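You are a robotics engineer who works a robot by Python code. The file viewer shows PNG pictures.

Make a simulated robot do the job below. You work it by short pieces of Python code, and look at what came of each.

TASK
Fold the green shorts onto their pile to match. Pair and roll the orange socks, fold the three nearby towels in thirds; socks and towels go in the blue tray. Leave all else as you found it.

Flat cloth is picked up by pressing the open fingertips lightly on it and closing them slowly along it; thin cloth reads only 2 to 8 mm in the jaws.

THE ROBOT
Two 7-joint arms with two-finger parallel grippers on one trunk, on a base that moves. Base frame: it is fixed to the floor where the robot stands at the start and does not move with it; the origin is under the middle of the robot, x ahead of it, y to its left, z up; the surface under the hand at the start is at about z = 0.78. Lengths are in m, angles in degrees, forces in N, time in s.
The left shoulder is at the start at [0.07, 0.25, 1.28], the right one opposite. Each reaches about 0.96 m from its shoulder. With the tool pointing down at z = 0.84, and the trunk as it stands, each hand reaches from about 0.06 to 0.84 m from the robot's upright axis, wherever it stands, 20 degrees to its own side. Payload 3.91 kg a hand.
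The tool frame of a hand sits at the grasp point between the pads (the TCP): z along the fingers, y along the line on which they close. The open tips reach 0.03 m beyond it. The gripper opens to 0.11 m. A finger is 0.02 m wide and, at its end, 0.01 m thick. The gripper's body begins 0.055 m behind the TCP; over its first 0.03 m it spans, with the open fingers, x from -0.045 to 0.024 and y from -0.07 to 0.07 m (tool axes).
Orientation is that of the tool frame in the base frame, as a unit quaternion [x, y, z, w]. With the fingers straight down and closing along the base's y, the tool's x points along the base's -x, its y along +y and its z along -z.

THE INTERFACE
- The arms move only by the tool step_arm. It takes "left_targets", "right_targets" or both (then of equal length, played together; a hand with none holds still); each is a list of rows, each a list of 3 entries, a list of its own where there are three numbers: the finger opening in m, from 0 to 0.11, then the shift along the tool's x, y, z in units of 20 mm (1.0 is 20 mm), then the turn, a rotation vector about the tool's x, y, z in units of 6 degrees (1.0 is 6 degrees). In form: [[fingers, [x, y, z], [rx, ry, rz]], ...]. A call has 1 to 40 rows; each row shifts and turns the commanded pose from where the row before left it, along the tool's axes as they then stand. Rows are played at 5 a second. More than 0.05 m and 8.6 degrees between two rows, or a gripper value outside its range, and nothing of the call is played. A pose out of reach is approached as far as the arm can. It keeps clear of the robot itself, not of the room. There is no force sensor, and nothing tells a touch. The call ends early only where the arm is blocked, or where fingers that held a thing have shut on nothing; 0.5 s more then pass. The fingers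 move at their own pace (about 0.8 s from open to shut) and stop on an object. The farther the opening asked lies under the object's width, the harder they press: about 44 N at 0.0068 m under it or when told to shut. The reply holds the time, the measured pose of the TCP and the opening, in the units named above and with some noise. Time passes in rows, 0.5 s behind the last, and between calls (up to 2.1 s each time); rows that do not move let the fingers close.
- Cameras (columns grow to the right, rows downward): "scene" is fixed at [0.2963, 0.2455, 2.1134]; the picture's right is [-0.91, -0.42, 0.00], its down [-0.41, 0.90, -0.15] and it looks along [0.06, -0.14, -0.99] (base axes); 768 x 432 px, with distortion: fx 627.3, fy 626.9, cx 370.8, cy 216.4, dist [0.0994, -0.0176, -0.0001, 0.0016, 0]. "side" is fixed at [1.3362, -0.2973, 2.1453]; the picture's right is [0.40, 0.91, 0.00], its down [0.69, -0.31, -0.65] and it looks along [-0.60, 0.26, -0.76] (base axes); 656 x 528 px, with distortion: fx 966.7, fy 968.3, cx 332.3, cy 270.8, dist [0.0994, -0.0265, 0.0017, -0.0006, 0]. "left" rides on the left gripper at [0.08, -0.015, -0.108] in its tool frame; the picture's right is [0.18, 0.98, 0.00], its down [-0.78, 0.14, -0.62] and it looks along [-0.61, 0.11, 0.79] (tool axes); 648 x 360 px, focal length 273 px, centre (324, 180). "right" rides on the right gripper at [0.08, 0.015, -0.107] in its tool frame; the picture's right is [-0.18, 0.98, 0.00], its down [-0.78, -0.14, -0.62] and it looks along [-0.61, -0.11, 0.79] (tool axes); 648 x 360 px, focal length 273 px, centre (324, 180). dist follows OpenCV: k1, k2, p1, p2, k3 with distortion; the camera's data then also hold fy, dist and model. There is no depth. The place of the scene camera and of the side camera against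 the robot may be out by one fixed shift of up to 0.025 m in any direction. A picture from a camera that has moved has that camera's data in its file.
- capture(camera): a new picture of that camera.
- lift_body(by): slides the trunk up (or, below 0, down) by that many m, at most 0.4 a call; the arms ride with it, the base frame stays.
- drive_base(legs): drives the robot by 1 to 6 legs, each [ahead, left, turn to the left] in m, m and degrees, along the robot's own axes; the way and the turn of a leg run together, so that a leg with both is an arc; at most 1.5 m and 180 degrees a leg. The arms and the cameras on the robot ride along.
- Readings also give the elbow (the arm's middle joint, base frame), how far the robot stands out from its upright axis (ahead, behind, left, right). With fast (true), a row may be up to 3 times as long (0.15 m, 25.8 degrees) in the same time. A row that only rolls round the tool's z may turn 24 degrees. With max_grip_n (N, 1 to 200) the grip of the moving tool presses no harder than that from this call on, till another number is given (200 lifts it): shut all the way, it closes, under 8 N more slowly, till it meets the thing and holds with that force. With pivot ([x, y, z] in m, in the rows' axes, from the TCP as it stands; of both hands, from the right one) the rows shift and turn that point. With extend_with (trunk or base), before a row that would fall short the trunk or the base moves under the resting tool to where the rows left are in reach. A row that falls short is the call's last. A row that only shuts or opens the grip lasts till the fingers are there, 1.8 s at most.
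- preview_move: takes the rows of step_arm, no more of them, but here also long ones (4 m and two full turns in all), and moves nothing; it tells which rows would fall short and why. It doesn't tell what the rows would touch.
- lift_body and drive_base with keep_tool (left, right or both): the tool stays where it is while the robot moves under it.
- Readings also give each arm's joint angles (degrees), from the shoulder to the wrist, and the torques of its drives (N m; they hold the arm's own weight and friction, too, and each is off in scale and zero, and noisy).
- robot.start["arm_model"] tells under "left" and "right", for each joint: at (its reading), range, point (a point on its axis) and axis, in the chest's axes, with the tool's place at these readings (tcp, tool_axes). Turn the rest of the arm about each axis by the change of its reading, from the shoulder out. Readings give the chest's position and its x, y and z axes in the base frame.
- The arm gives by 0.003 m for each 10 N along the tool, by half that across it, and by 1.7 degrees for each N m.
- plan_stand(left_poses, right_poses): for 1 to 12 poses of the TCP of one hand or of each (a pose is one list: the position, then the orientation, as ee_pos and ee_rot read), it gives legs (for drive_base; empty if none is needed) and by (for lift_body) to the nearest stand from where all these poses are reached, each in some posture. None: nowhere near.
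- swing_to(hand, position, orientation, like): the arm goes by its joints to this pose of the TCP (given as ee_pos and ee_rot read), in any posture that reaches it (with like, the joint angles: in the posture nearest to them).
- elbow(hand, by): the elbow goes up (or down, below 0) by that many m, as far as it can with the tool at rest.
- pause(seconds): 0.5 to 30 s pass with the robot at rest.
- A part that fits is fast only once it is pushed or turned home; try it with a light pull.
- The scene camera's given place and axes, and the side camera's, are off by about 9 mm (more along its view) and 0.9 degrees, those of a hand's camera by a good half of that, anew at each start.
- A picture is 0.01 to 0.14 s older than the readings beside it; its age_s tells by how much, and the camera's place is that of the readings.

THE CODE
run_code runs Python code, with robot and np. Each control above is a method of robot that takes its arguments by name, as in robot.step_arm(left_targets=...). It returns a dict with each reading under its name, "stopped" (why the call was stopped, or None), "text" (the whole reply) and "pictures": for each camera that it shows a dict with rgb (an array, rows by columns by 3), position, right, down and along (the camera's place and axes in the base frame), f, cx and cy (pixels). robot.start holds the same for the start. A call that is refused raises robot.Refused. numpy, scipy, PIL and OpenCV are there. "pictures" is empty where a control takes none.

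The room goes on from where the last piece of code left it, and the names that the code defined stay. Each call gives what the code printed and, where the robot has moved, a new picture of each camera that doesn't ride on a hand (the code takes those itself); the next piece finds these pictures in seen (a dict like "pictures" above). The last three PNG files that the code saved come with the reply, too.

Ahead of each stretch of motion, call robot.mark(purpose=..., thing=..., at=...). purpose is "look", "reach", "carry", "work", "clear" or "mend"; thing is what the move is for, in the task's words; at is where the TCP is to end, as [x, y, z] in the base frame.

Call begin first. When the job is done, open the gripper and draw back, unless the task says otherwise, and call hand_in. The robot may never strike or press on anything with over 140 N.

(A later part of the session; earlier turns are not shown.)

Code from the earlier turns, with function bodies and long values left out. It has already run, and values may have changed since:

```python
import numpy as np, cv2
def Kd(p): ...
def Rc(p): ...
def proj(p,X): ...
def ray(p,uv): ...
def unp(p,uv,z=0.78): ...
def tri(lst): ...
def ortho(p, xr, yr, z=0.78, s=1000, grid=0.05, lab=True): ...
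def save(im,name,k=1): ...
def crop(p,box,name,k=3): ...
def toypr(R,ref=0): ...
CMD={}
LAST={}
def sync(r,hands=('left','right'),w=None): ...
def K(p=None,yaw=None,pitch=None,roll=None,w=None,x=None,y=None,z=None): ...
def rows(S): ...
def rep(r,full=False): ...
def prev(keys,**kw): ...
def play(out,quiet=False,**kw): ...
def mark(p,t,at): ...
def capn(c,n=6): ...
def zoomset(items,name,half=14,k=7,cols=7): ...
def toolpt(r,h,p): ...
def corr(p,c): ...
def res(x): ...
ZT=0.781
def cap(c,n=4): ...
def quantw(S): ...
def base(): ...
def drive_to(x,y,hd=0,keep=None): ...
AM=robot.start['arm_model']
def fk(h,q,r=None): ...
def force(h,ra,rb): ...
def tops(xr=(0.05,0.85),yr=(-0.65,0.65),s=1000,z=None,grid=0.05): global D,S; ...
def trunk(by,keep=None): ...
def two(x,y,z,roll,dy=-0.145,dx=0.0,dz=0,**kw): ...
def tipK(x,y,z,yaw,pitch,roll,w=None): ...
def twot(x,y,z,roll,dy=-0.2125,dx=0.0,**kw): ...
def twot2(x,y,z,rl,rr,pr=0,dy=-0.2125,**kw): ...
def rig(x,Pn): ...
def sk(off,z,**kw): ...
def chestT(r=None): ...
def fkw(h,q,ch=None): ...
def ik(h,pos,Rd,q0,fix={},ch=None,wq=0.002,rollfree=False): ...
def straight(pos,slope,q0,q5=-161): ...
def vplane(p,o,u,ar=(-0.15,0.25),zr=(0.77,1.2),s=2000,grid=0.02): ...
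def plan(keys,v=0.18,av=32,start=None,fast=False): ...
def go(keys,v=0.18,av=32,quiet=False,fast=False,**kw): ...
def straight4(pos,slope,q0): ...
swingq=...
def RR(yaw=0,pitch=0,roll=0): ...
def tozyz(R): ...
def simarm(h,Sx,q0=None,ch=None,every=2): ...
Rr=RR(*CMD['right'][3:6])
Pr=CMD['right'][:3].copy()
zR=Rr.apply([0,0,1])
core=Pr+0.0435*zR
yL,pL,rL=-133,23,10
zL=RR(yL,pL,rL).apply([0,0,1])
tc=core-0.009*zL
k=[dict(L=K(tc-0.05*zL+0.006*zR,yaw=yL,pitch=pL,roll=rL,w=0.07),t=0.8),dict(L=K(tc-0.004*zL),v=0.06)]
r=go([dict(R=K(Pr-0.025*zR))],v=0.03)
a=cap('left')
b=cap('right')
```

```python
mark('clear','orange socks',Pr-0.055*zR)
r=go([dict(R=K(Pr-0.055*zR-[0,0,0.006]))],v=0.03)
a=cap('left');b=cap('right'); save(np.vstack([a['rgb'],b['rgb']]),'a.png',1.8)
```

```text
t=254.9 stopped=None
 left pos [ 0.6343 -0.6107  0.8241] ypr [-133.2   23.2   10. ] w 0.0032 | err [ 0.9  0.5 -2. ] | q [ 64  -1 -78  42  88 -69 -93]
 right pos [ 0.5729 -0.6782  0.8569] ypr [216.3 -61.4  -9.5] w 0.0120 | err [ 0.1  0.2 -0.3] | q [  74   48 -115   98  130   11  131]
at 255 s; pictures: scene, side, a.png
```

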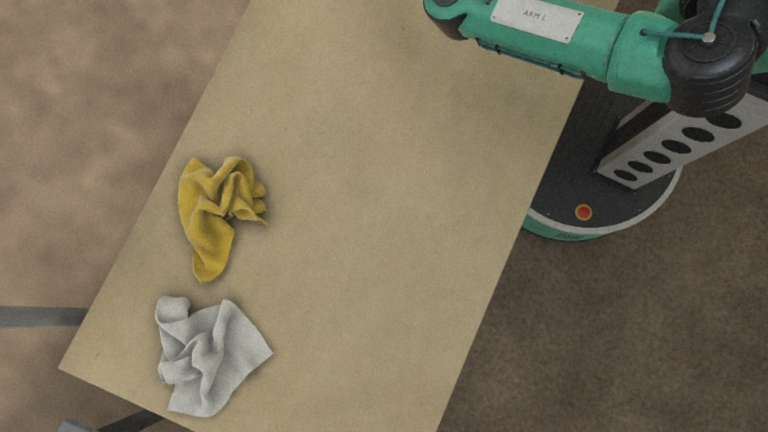

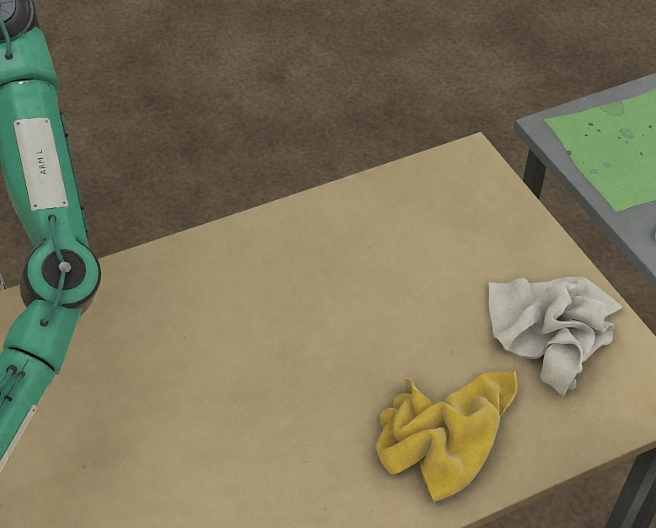

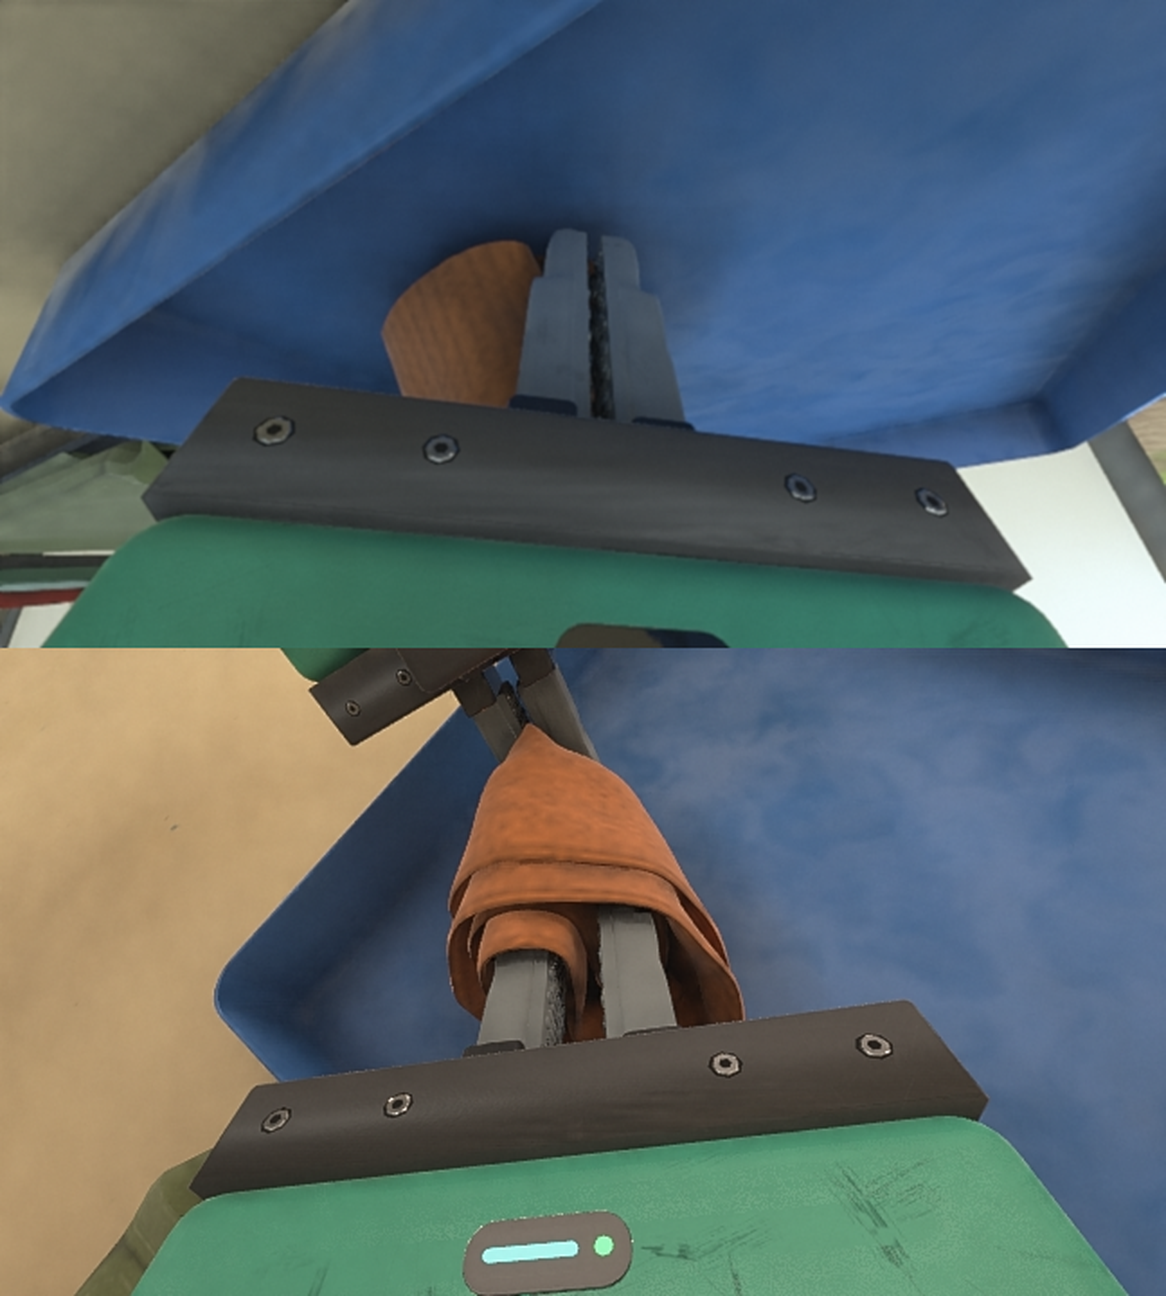

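```python
mark('clear','orange socks',Pr-0.115*zR)
r=go([dict(R=K(Pr-0.115*zR-[0,0,0.018]))],v=0.05)
b1=cap('right')
r=go([dict(L=K(w=0.035),t=0.6),dict(L=K(tc+0.015*zR-0.03*zL+[0,0,0.01],w=0.05)),dict(L=K((0.64,-0.57,0.93),pitch=12,roll=0,w=0.07))],v=0.1)
a=cap('left');b=cap('right'); save(np.vstack([np.hstack([b1['rgb'][:250,150:500],b['rgb'][:250,150:500]]),np.hstack([a['rgb'][:250,150:500],a['rgb'][:250,150:500]*0])]),'a.png',2.2)
```

```text
t=256.5 stopped=None
 left pos [ 0.6345 -0.6107  0.8244] ypr [-133.2   23.1   10. ] w 0.0032 | err [ 1.1  0.5 -1.7] | q [ 64  -1 -78  42  88 -69 -93]
 right pos [ 0.5365 -0.7175  0.8729] ypr [216.3 -61.4  -9.5] w 0.0120 | err [-0.2 -0.3 -0.5] | q [  74   56 -115  105  127   10  131]
t=263.9 stopped=None
 left pos [ 0.6407 -0.5692  0.9284] ypr [-132.9   11.9   -0. ] w 0.0704 | err [ 0.7  0.8 -1.6] | q [ 75   2 -82  52  86 -84 -83]
 right pos [ 0.5368 -0.7169  0.8729] ypr [216.1 -61.4  -9.6] w 0.0120 | err [ 0.1  0.3 -0.5] | q [  74   56 -115  105  127   10  131]
at 264 s; pictures: scene, side, a.png
```

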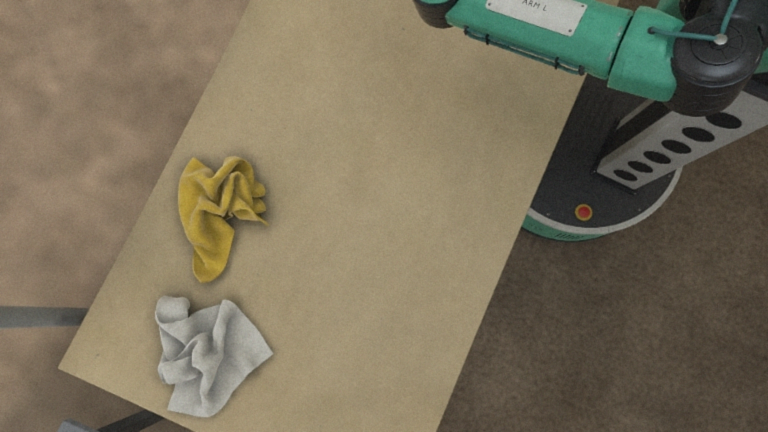

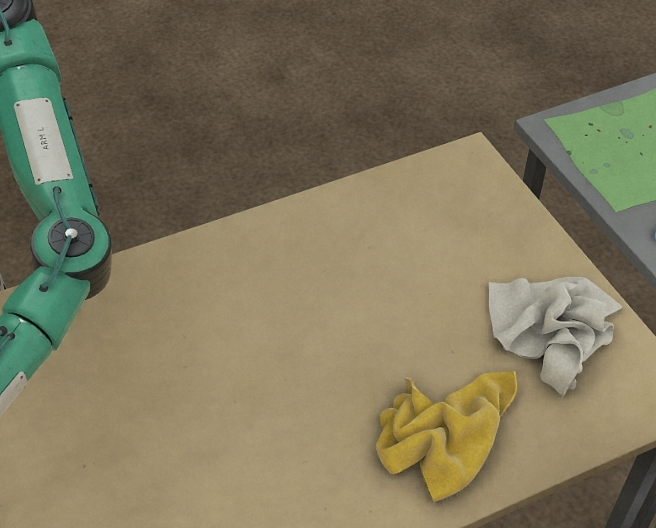

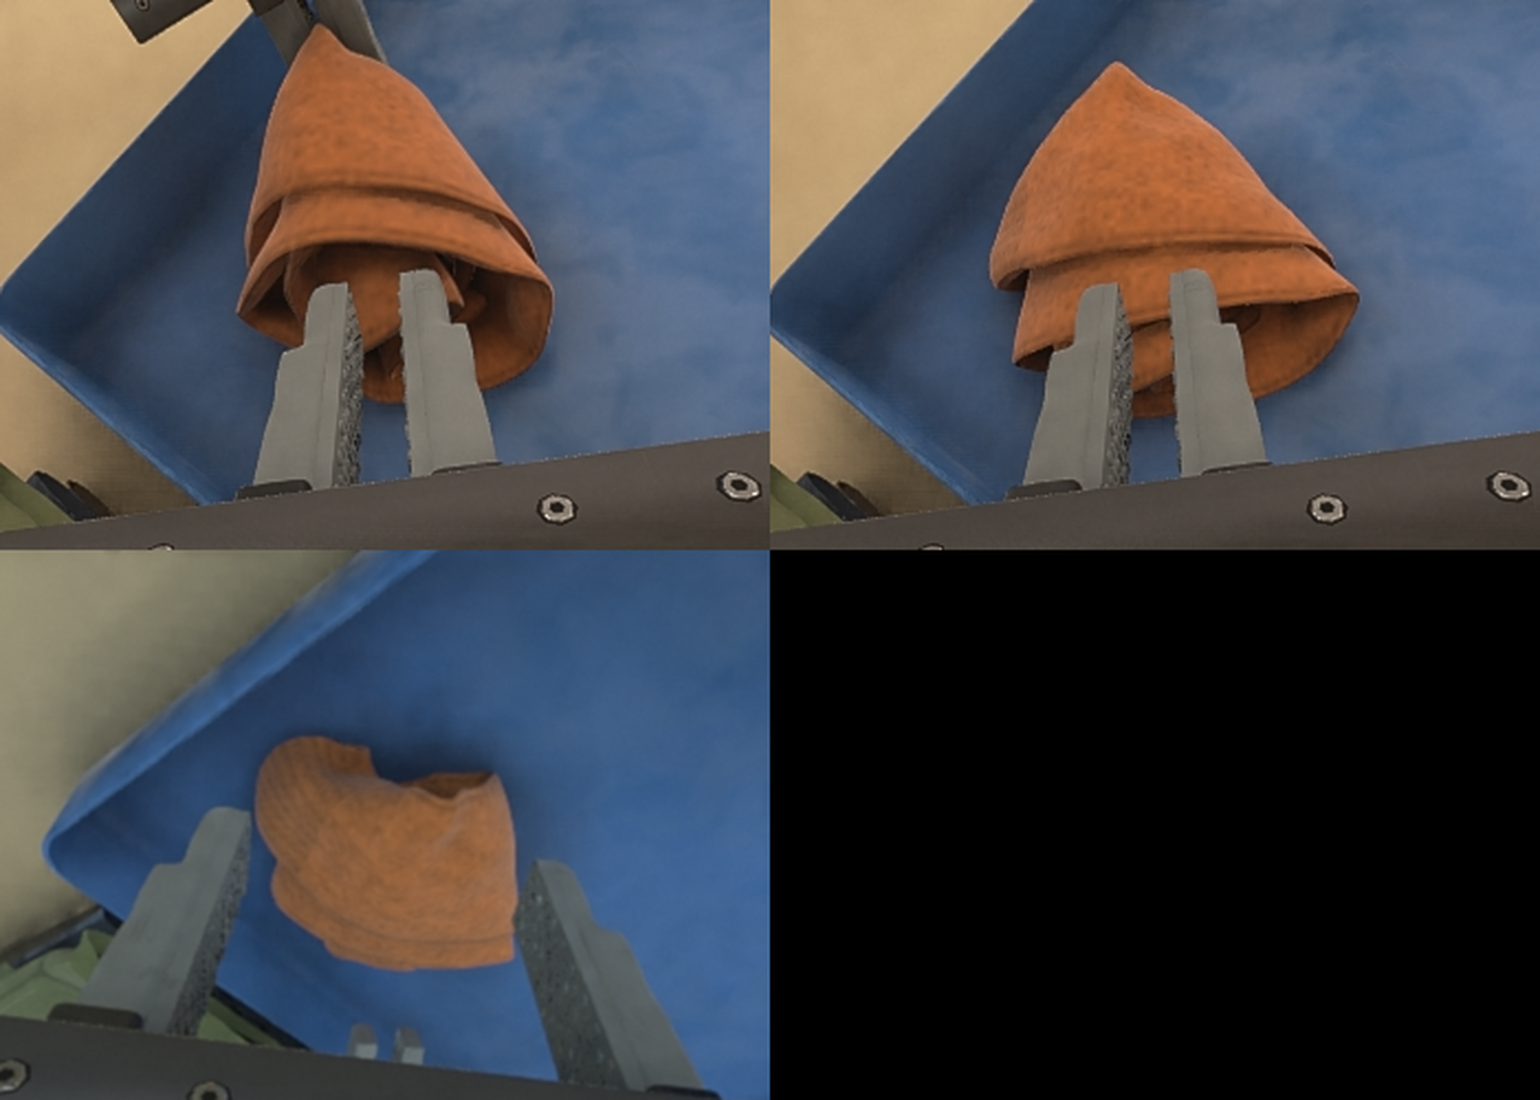

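```python
a=cap('left',8);b=cap('right',8)
save(np.hstack([ortho(p,(0.48,0.72),(-0.76,-0.52),z=0.802,s=3000,grid=0.02) for p in (a,b)]),'o1.png')
print('tip',tri([(a,(150+457/2.2,(798-550)/2.2)),(b,(150+(1117-770)/2.2,63/2.2))]))
print('right rear',tri([(a,(150+514/2.2,(958-550)/2.2)),(b,(150+(1358-770)/2.2,292/2.2))]))
crop(b,(230,10,440,220),'a.png',5)
```

```text
tip (array([ 0.6404245 , -0.60459942,  0.83843202]), array([0.0017, 0.0017]))
right rear (array([ 0.61216545, -0.72691146,  0.81343606]), array([0.0005, 0.0005]))
at 264 s; pictures: o1.png, a.png
```

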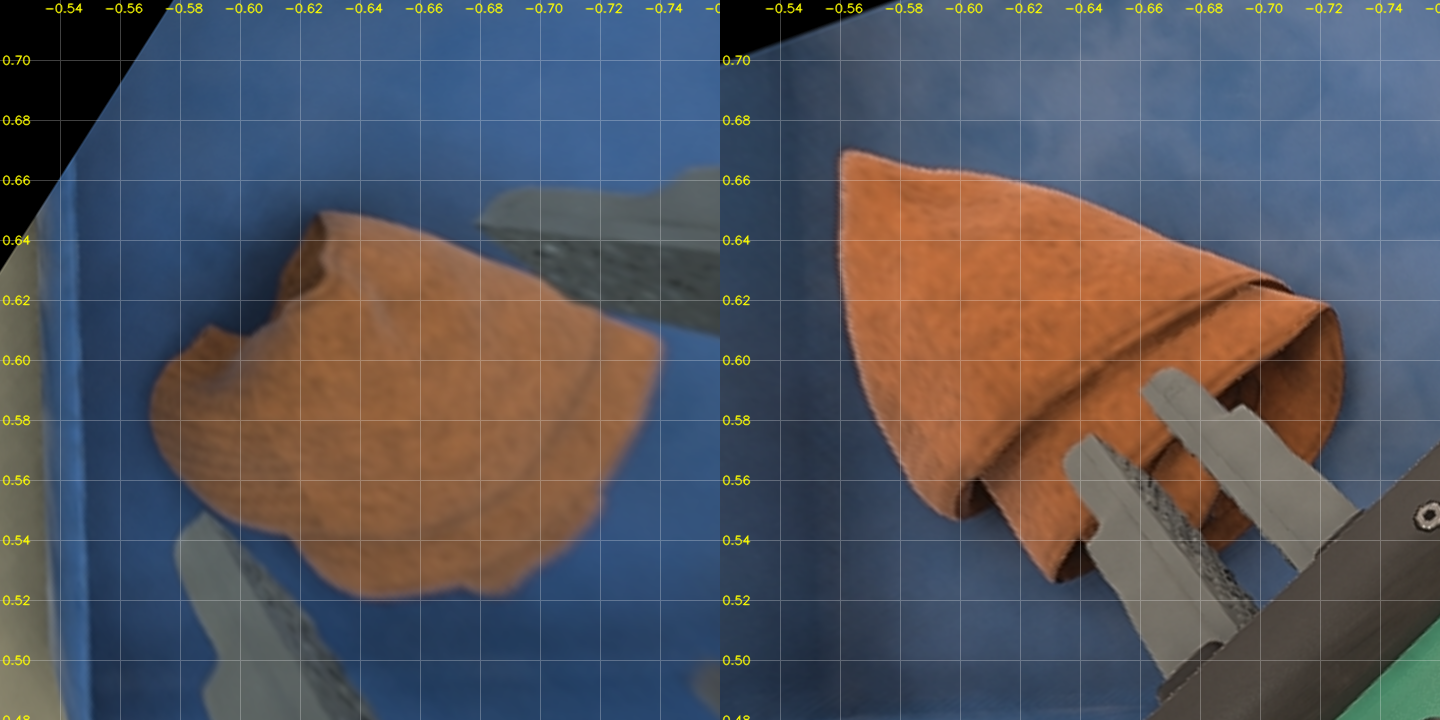

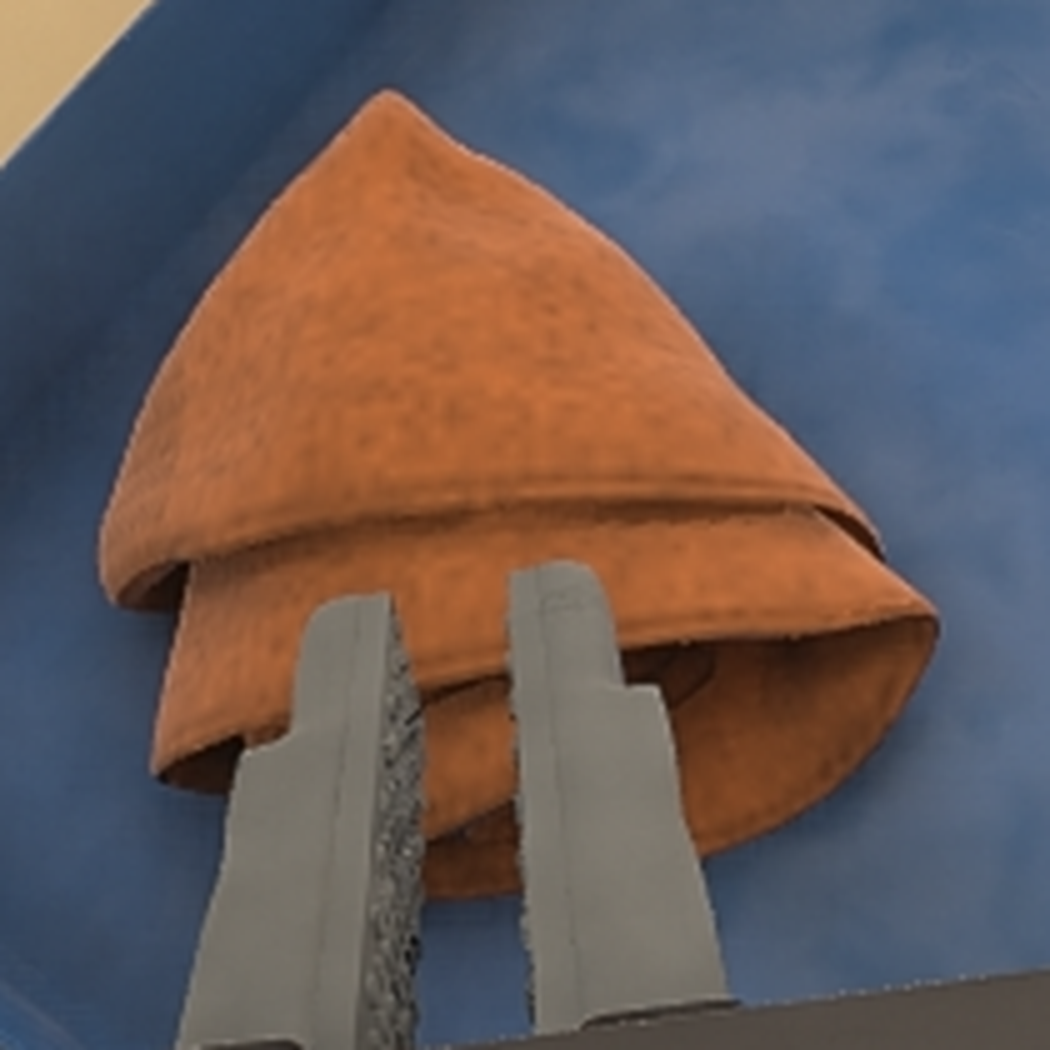

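```python
k=[dict(R=K((0.48,-0.78,0.95),yaw=55,pitch=1045,roll=-177,w=0.03),L=K((0.56,-0.50,0.98),yaw=-110,pitch=5)),dict(R=K((0.30,-0.99,0.99),yaw=90,pitch=1012,roll=-180,w=0.05),L=K((0.42,-0.42,1.03),yaw=-80,pitch=0,w=0.05))]
r=prev(k,v=0.18)
simarm('right',plan(k)['right'],every=3)
```

```text
rows 12 step 1 right hand would fall short: row 4 (row 4: joint 3 at its end (1 is at the shoulder); short by 0.027 m and 5.0 degrees; another posture of the arm reaches the last pose; with extend_with the robot looks for a place from which the rows are in reach)
0 [  73   56 -114  105  127    9  131] elbow [ 0.24 -1.08  1.17] err 0.000 0.0
3 [ 109   56 -147  114  138    2  129] elbow [ 0.23 -1.09  1.31] err 0.000 0.0
6 [ 121   73 -147  119  108  -31  143] elbow [ 0.13 -1.14  1.3 ] err 0.000 0.0
9 [ 129   94 -142  122   97  -70  124] elbow [ 0.   -1.16  1.22] err 0.000 0.0
12 [ 128  104 -134  124   90  -85  111] elbow [-0.05 -1.15  1.18] err 0.000 0.0
at 264 s; pictures: scene, side
```

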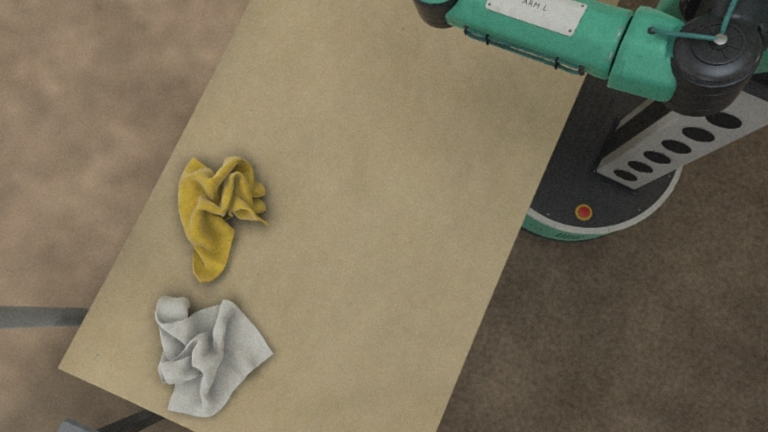

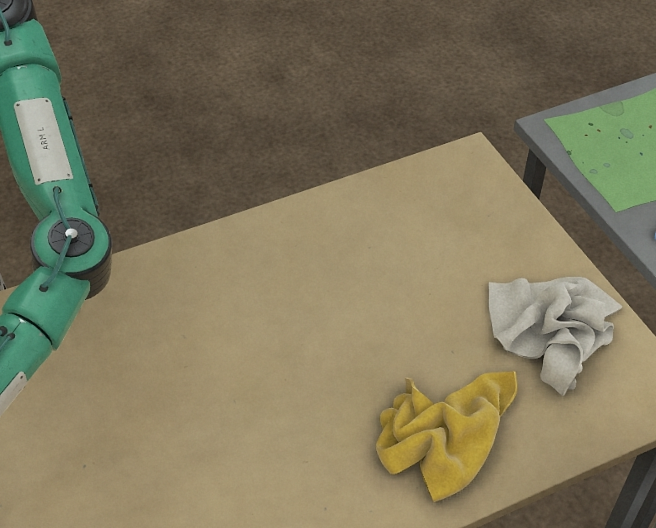

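```python
import inspect
tops(xr=(0.0,0.95),yr=(-1.0,0.7),s=700,grid=0.1)
pl=cap('left');pr=cap('right')
save(np.vstack([pl['rgb'],pr['rgb']]),'h.png',1.5)
print(LAST['right_joint angles'],LAST['left_joint angles'],LAST['chest position'])
print(AM['right']['range'],AM['left']['range'])
```

```text
[73.8, 56.3, -114.7, 105.2, 127.2, 9.6, 130.7] [74.9, 2.4, -82.4, 52.3, 85.6, -84.4, -83.2] [-0.0432, -0.504, 1.2496]
[[-66.0, 170.0], [-23.0, 147.0], [-147.0, 147.0], [2.0, 144.0], [-164.0, 164.0], [-115.0, 115.0], [-172.0, 172.0]] [[-66.0, 170.0], [-23.0, 147.0], [-147.0, 147.0], [2.0, 144.0], [-164.0, 164.0], [-115.0, 115.0], [-172.0, 172.0]]
at 264 s; pictures: o1.png, o2.png, h.png
```

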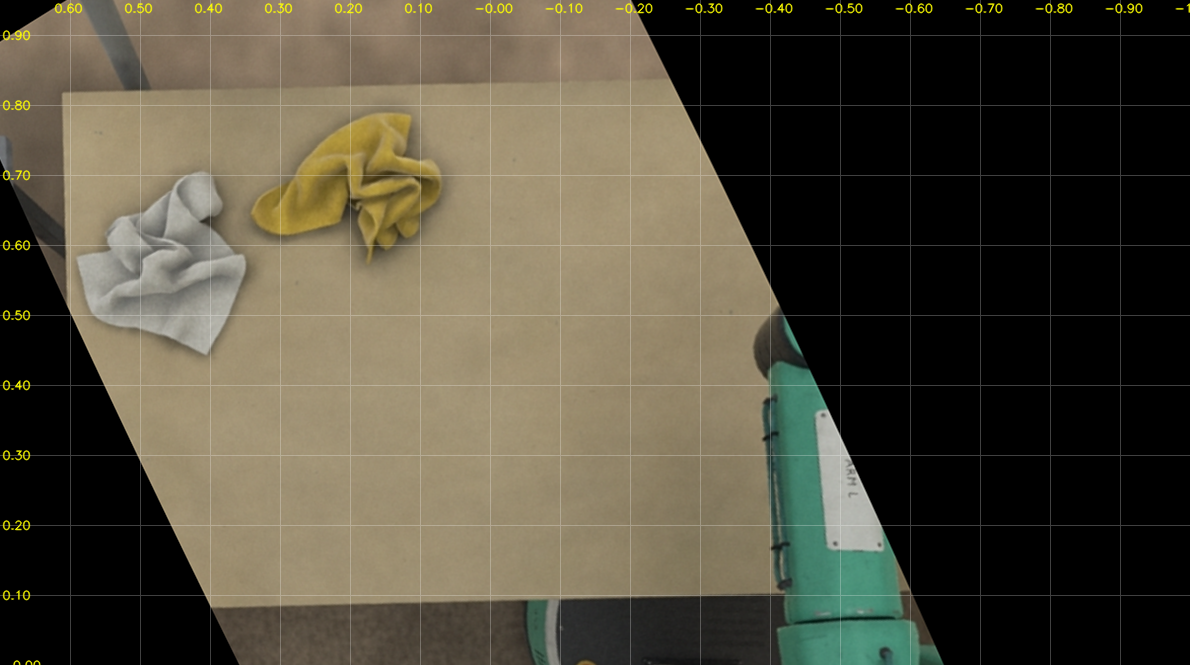

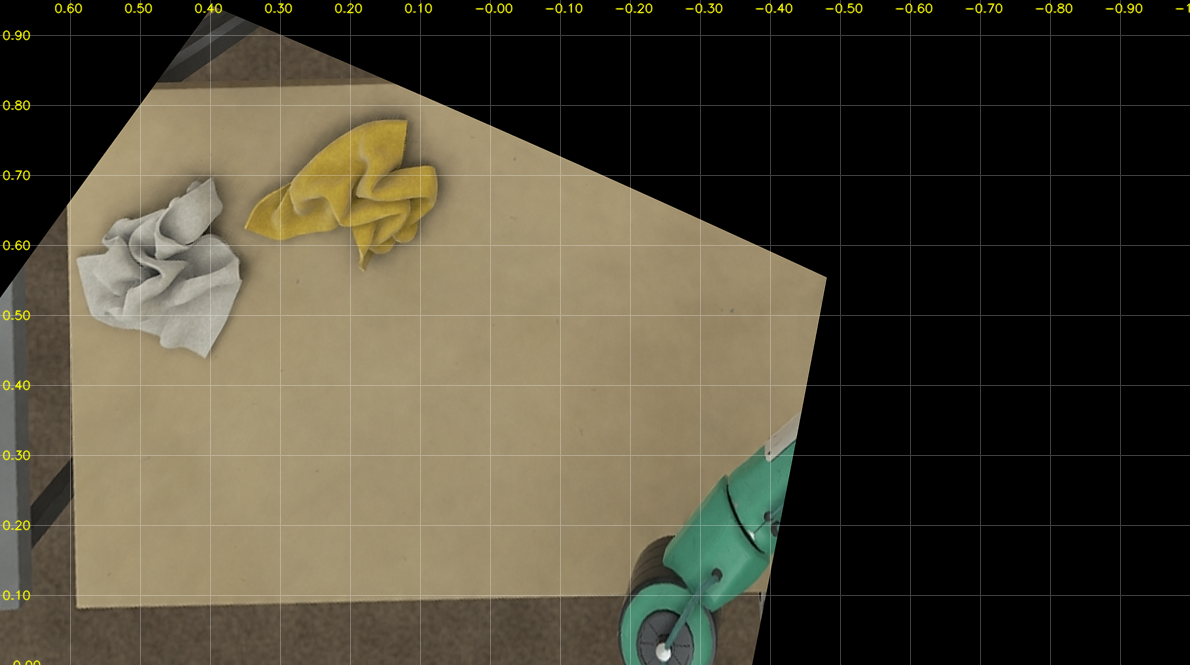

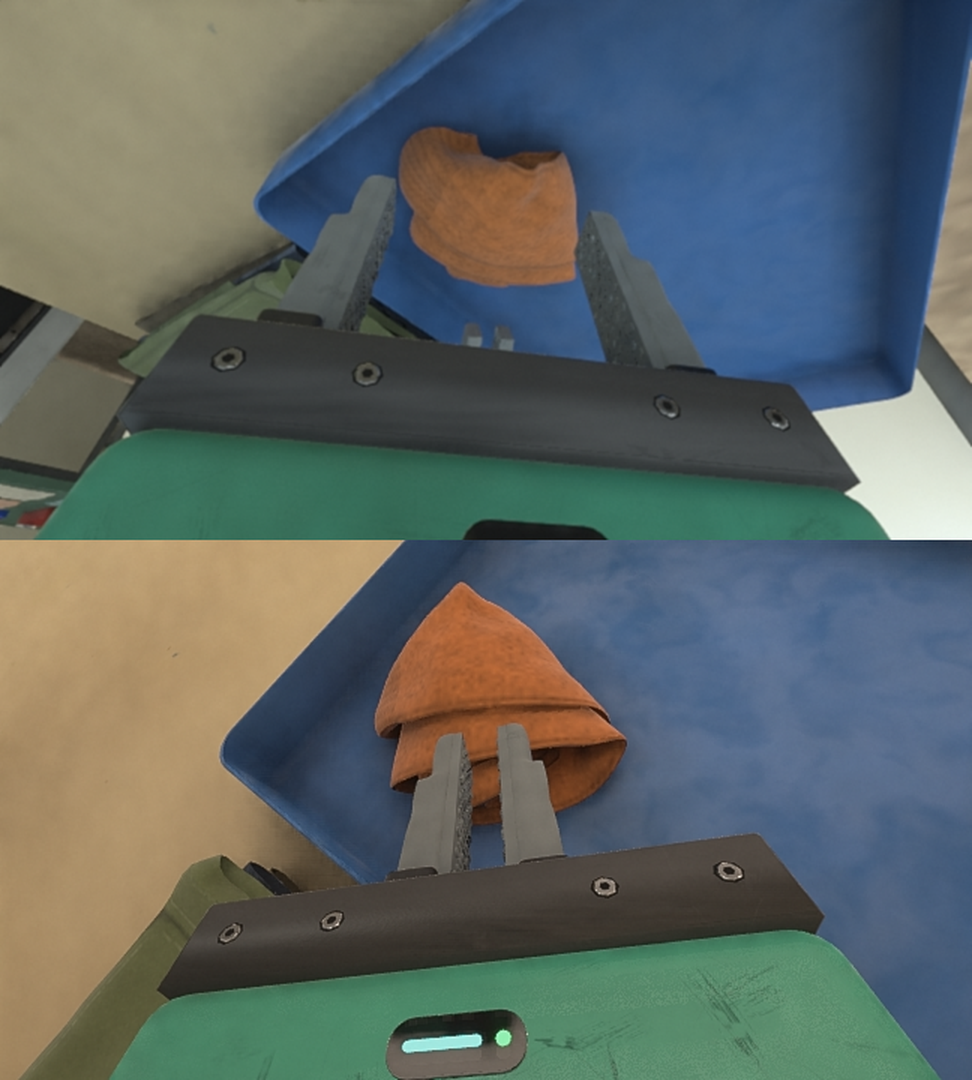

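```python
for tgt in [(0.47,-0.78,0.98),(0.46,-0.80,1.0)]:
    k=[dict(R=K(tgt,w=0.04),L=K((0.50,-0.47,1.02),yaw=-100,pitch=0))]
    r=prev(k); print(r['text'][:400])
    simarm('right',plan(k)['right'])
for yaw,pitch in [(-90,-10),(-90,0),(-60,0),(-45,-10),(0,0)]:
    for q0 in ([60,60,-90,110,80,-85,110],[60,60,-90,110,120,10,131],[30,40,-60,100,-100,80,-60]):
        q,e1,e2=ik('right',np.array([0.28,-0.98,1.0]),RR(yaw,pitch,0),q0)
        print(yaw,pitch,q.round(),round(e1,3),round(e2,1),fkw('right',q)[3][3].round(2))
```

```text
rows 6 step 1 every row is in reach
every row is in reach
0 [  73   56 -114  105  127    9  131] elbow [ 0.24 -1.08  1.17] err 0.000 0.0
2 [  79   61 -118  110  130    9  129] elbow [ 0.21 -1.1   1.2 ] err 0.000 0.0
4 [  90   68 -126  117  133    7  126] elbow [ 0.17 -1.13  1.24] err 0.000 0.0
6 [ 101   73 -134  122  136    4  124] elbow [ 0.14 -1.14  1.26] err 0.000 0.0
rows 6 step 1 every row is in reach
every row is in reach
0 [  73   56 -114  105  127    9  131] elbow [ 0.24 -1.08  1.17] err 0.000 0.0
2 [  80   62 -119  111  129    8  129] elbow [ 0.21 -1.11  1.2 ] err 0.000 0.0
4 [  93   71 -127  119  133    4  127] elbow [ 0.15 -1.13  1.24] err 0.000 0.0
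6 [ 109   77 -140  123  134    0  126] elbow [ 0.11 -1.15  1.27] err 0.000 0.0
-90 -10 [ 70. 102. -84. 128.  94. -73. 113.] 0.0 0.0 [-0.05 -1.15  1.27]
-90 -10 [ 56. 103. -72. 128.  96. -69. 113.] 0.0 0.0 [-0.05 -1.15  1.29]
-90 -10 [ 44. 104. -62. 128. -83.  66. -68.] 0.0 0.0 [-0.04 -1.15  1.31]
-90 0 [ 69. 100. -83. 132.  84. -78. 122.] 0.0 0.0 [-0.04 -1.15  1.27]
-90 0 [ 58. 100. -72. 132.  84. -76. 122.] 0.0 0.0 [-0.03 -1.15  1.28]
-90 0 [ 42. 102. -58. 132. -94.  72. -58.] 0.0 0.0 [-0.03 -1.15  1.3 ]
-60 0 [ 69. 100. -82. 132.  84. -78.  92.] 0.0 0.0 [-0.04 -1.15  1.27]
-60 0 [ 57. 101. -72. 132.  84. -76.  92.] 0.0 0.0 [-0.03 -1.15  1.28]
-60 0 [ 41. 102. -58. 132. -94.  72. -88.] 0.0 0.0 [-0.03 -1.15  1.3 ]
-45 -10 [ 70.  98. -82. 127.  94. -81.  71.] 0.0 0.0 [-0.03 -1.16  1.26]
-45 -10 [ 60.  98. -74. 127.  95. -80.  71.] 0.0 0.0 [-0.02 -1.15  1.27]
-45 -10 [  42.  100.  -58.  127.  -84.   77. -109.] 0.0 0.0 [-0.02 -1.15  1.29]
0 0 [ 68. 100. -82. 132.  84. -78.  32.] 0.0 0.0 [-0.04 -1.15  1.27]
0 0 [ 57. 101. -71. 132.  85. -76.  32.] 0.0 0.0 [-0.03 -1.15  1.28]
0 0 [  41.  102.  -58.  132.  -94.   72. -148.] 0.0 0.0 [-0.03 -1.15  1.31]
at 264 s; pictures: scene, side
```

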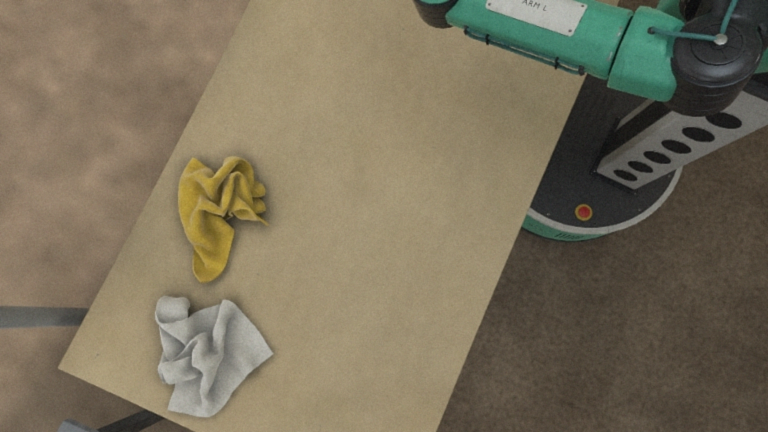

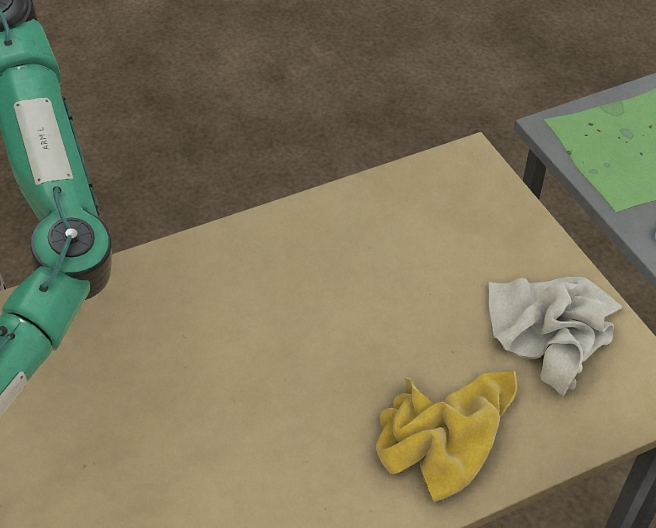

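```python
qa=np.array([84,64,-121,113,131,8,128.]);
print(fkw('right',qa)[0])
qb,e1,e2=ik('right',np.array([0.29,-0.99,0.98]),RR(-90,-10,0),[55,90,-75,128,90,-75,113.])
print(qb.round())
for t in np.linspace(0,1,9):
    p,Rt,ax,pt=fkw('right',qa*(1-t)+qb*t); print(t,p.round(3),(p+Rt[:,2]*0.03).round(3),'elbow',pt[3].round(2),'cam',(p+Rt@[0.08,0.015,-0.107]).round(2))
```

```text
[ 0.51274219 -0.75110368  0.92988228]
[ 57. 101. -75. 125.  94. -68. 112.]
0.0 [ 0.513 -0.751  0.93 ] [ 0.531 -0.732  0.916] elbow [ 0.2  -1.11  1.22] cam [ 0.49 -0.81  1.05]
0.125 [ 0.488 -0.761  0.935] [ 0.505 -0.74   0.92 ] elbow [ 0.17 -1.13  1.21] cam [ 0.47 -0.81  1.06]
0.25 [ 0.463 -0.777  0.939] [ 0.477 -0.756  0.923] elbow [ 0.14 -1.14  1.21] cam [ 0.45 -0.82  1.06]
0.375 [ 0.437 -0.8    0.942] [ 0.448 -0.779  0.924] elbow [ 0.11 -1.15  1.21] cam [ 0.43 -0.84  1.07]
0.5 [ 0.41  -0.829  0.944] [ 0.419 -0.809  0.924] elbow [ 0.07 -1.15  1.22] cam [ 0.41 -0.85  1.08]
0.625 [ 0.381 -0.863  0.947] [ 0.389 -0.845  0.924] elbow [ 0.04 -1.16  1.23] cam [ 0.38 -0.87  1.08]
0.75 [ 0.352 -0.902  0.953] [ 0.357 -0.888  0.927] elbow [ 0.02 -1.16  1.25] cam [ 0.36 -0.89  1.09]
0.875 [ 0.322 -0.945  0.963] [ 0.324 -0.935  0.935] elbow [-0.01 -1.16  1.26] cam [ 0.33 -0.91  1.09]
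1.0 [ 0.29 -0.99  0.98] [ 0.29  -0.985  0.95 ] elbow [-0.04 -1.15  1.28] cam [ 0.31 -0.93  1.1 ]
at 264 s; pictures: none, as the robot has not moved
```

```python
mark('clear','orange socks',[0.48,-0.775,0.97])
go([dict(R=K((0.48,-0.775,0.97),w=0.045),L=K((0.48,-0.46,1.02),yaw=-95,pitch=0,w=0.045))])
mark('reach','red towel',[0.29,-0.99,0.98])
r=swingq(qb)
sync(r); print(CMD)
pr=cap('right'); save(pr['rgb'],'h.png',2)
save(ortho(pr,(0.05,0.55),(-1.3,-0.85),z=ZT+.01,s=1800),'o1.png')
```

```text
t=265.9 stopped=None
 left pos [ 0.4809 -0.4595  1.0181] ypr [-95.1  -0.1   0.1] w 0.0449 | err [ 0.9  0.5 -1.9] | q [ 80  27 -84 106  81 -94 -15]
 right pos [ 0.4801 -0.7747  0.9698] ypr [216.1 -61.3 -10. ] w 0.0452 | err [ 0.1  0.3 -0.2] | q [  96   72 -129  120  135    4  125]
268.2 None [57.3, 101.6, -75.7, 125.7, 94.1, -67.9, 111.0] [0.2894, -0.9898, 0.9801] 0.0452
{'left': array([ 4.80700000e-01, -4.59700000e-01,  1.01800000e+00, -9.52676708e+01,
       -1.61853509e-01, -7.44551032e-03,  4.50000000e-02]), 'right': array([ 2.89400000e-01, -9.89800000e-01,  9.80100000e-01, -8.97541725e+01,
       -9.89732142e+00,  2.12852116e-02,  4.50000000e-02])}
at 268 s; pictures: scene, side, h.png, o1.png
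```

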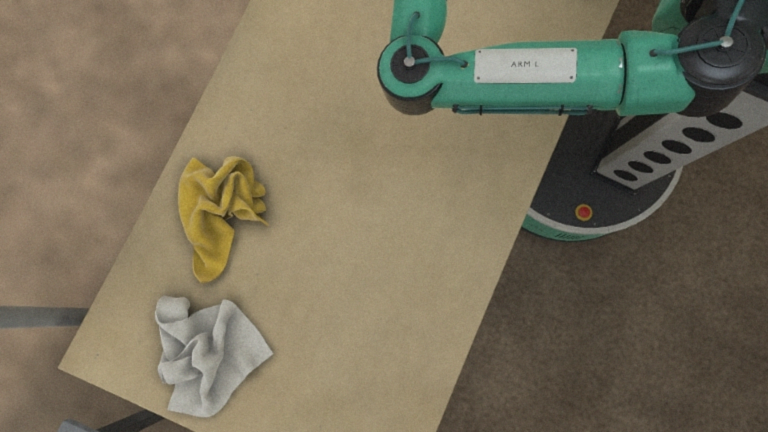

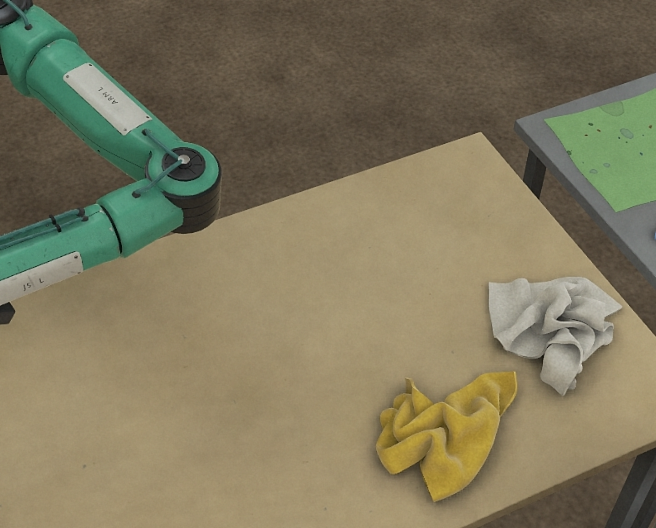

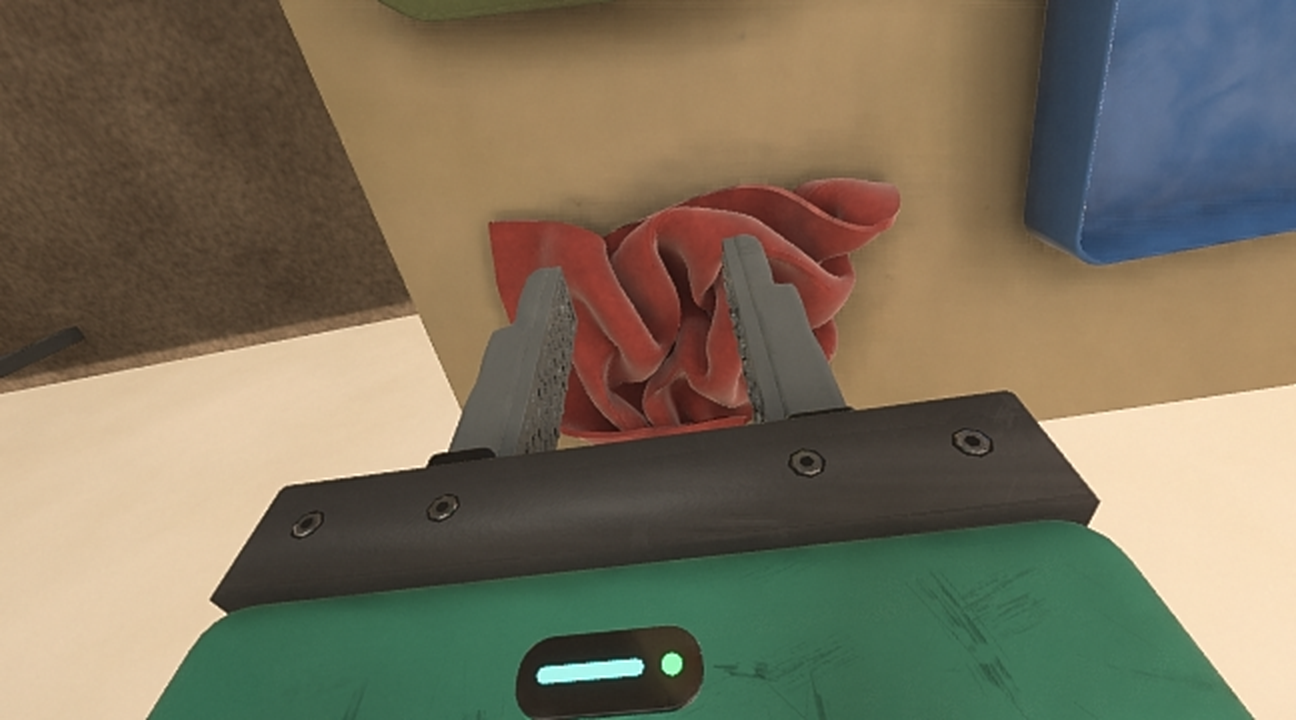

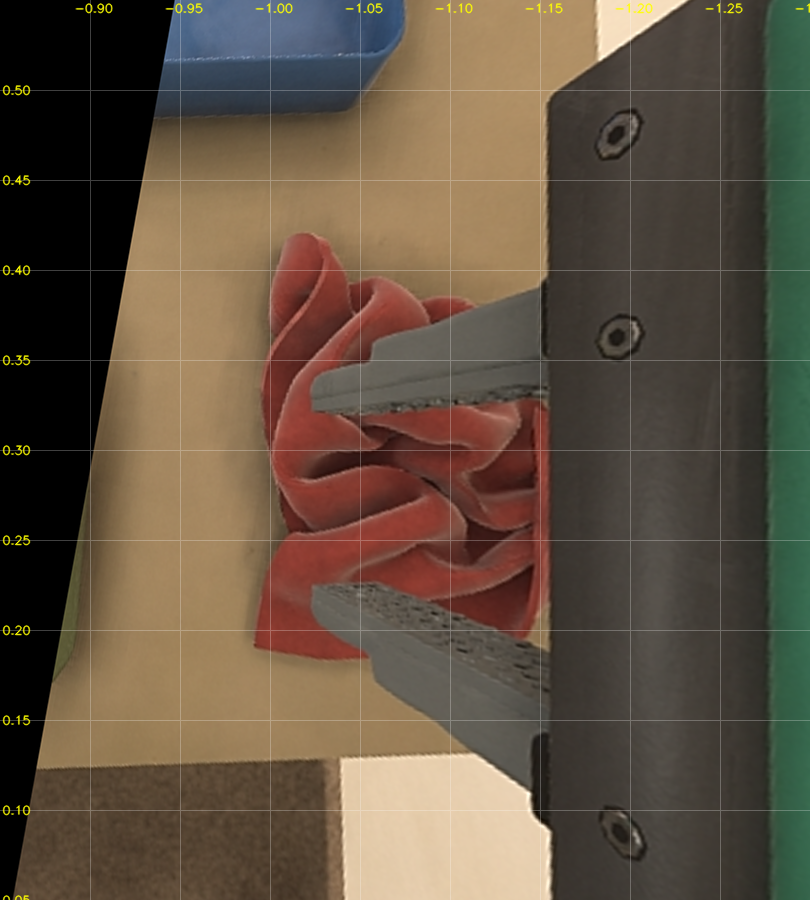

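```python
pr=cap('right',8); pl=cap('left',8)
crop(pr,(230,75,470,235),'c1.png',6)
save(pl['rgb'],'h.png',2)
```

```text
at 268 s; pictures: c1.png, h.png
```

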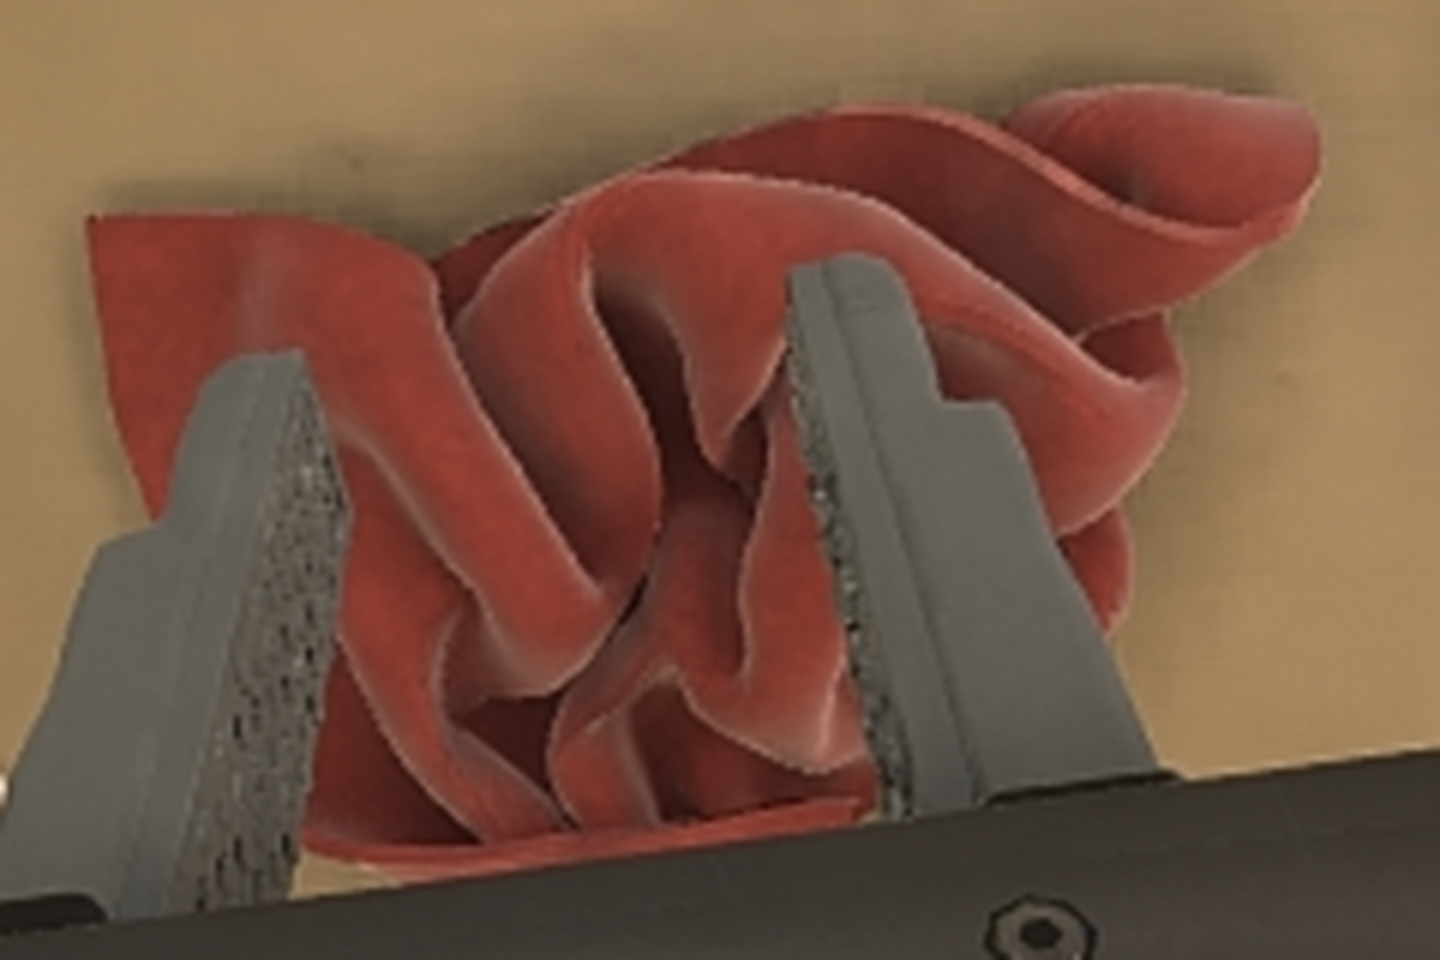

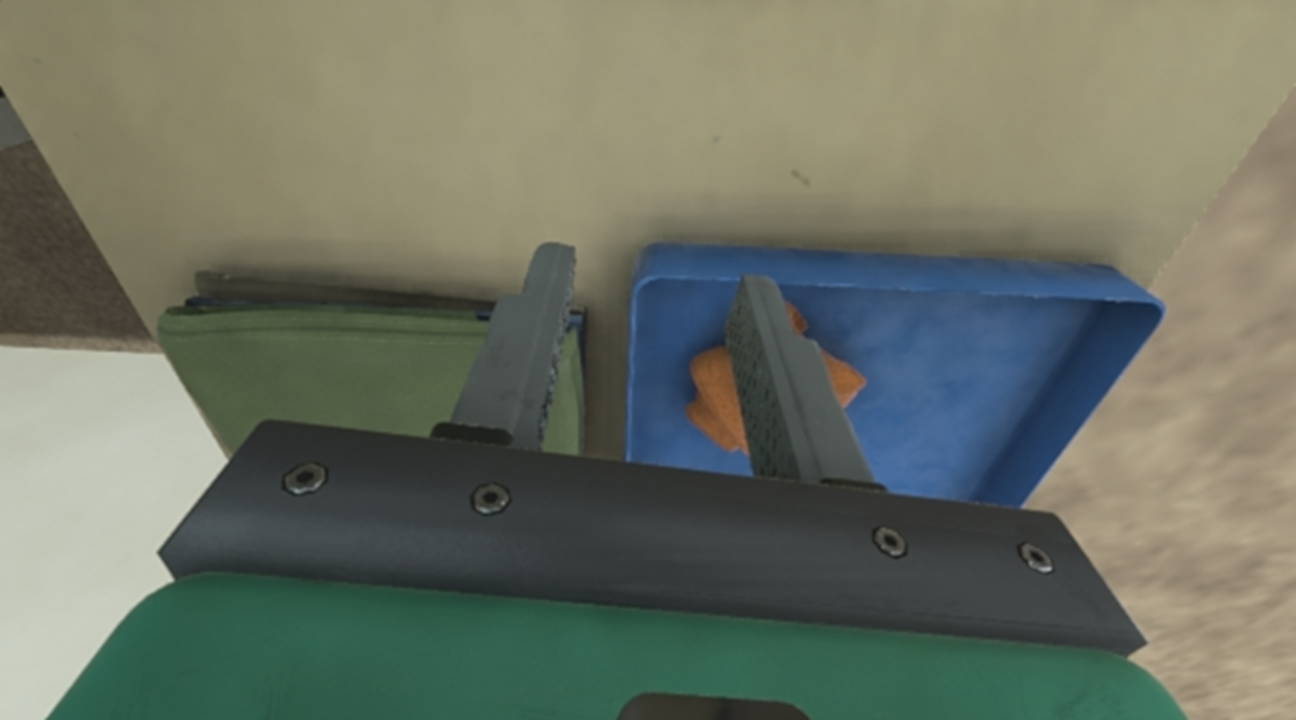

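```python
pr0=pr
uv0=(244.5,110.7)
for z in (0.783,0.79,0.80): print(unp(pr,[uv0],z))
for yaw in (-135,-120,45):
    q,e1,e2=ik('right',np.array([0.21,-1.012,0.812]),RR(yaw,0,0),[57,101,-75,125,94,-68,111 if yaw<0 else -10]); print(yaw,q.round(),e1,e2,fkw('right',q)[3][3].round(2))
```

```text
[[ 0.18866536 -0.99253767  0.783     ]]
[[ 0.19118567 -0.9912003   0.79      ]]
[[ 0.19478611 -0.98928978  0.8       ]]
-135 [ 45.  96. -95. 123.  61. -47. 172.] 9.375099857520789e-06 0.0026060465417001746 [-0.01 -1.16  1.26]
-120 [ 44.  96. -95. 123.  61. -47. 157.] 8.072688345392704e-06 0.0022147120135341427 [-0.01 -1.16  1.26]
45 [ 43.  96. -93. 123.  61. -47.  -8.] 4.657493842990366e-06 0.0011636187998391792 [-0.01 -1.16  1.26]
at 268 s; pictures: none, as the robot has not moved
```

```python
mark('reach','red towel',[0.215,-1.012,0.812])
go([dict(R=K((0.214,-1.011,0.865),yaw=-122,pitch=0,roll=0,w=0.036))])
pr=cap('right',8); save(pr['rgb'],'h.png',2)
save(ortho(pr,(0.12,0.32),(-1.12,-0.92),z=ZT+.004,s=4000,grid=0.02),'o1.png')
```

```text
t=269.8 stopped=None
 left pos [ 0.4806 -0.4597  1.0181] ypr [-95.3  -0.2  -0. ] w 0.0449 | err [-0.1  0.   0.1] | q [ 80  27 -83 106  81 -94 -16]
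 right pos [ 0.2136 -1.0102  0.8643] ypr [-122.2   -0.3    0. ] w 0.0362 | err [-0.4  0.8 -0.7] | q [ 46 102 -90 128  67 -51 155]
at 270 s; pictures: scene, side, h.png, o1.png
```

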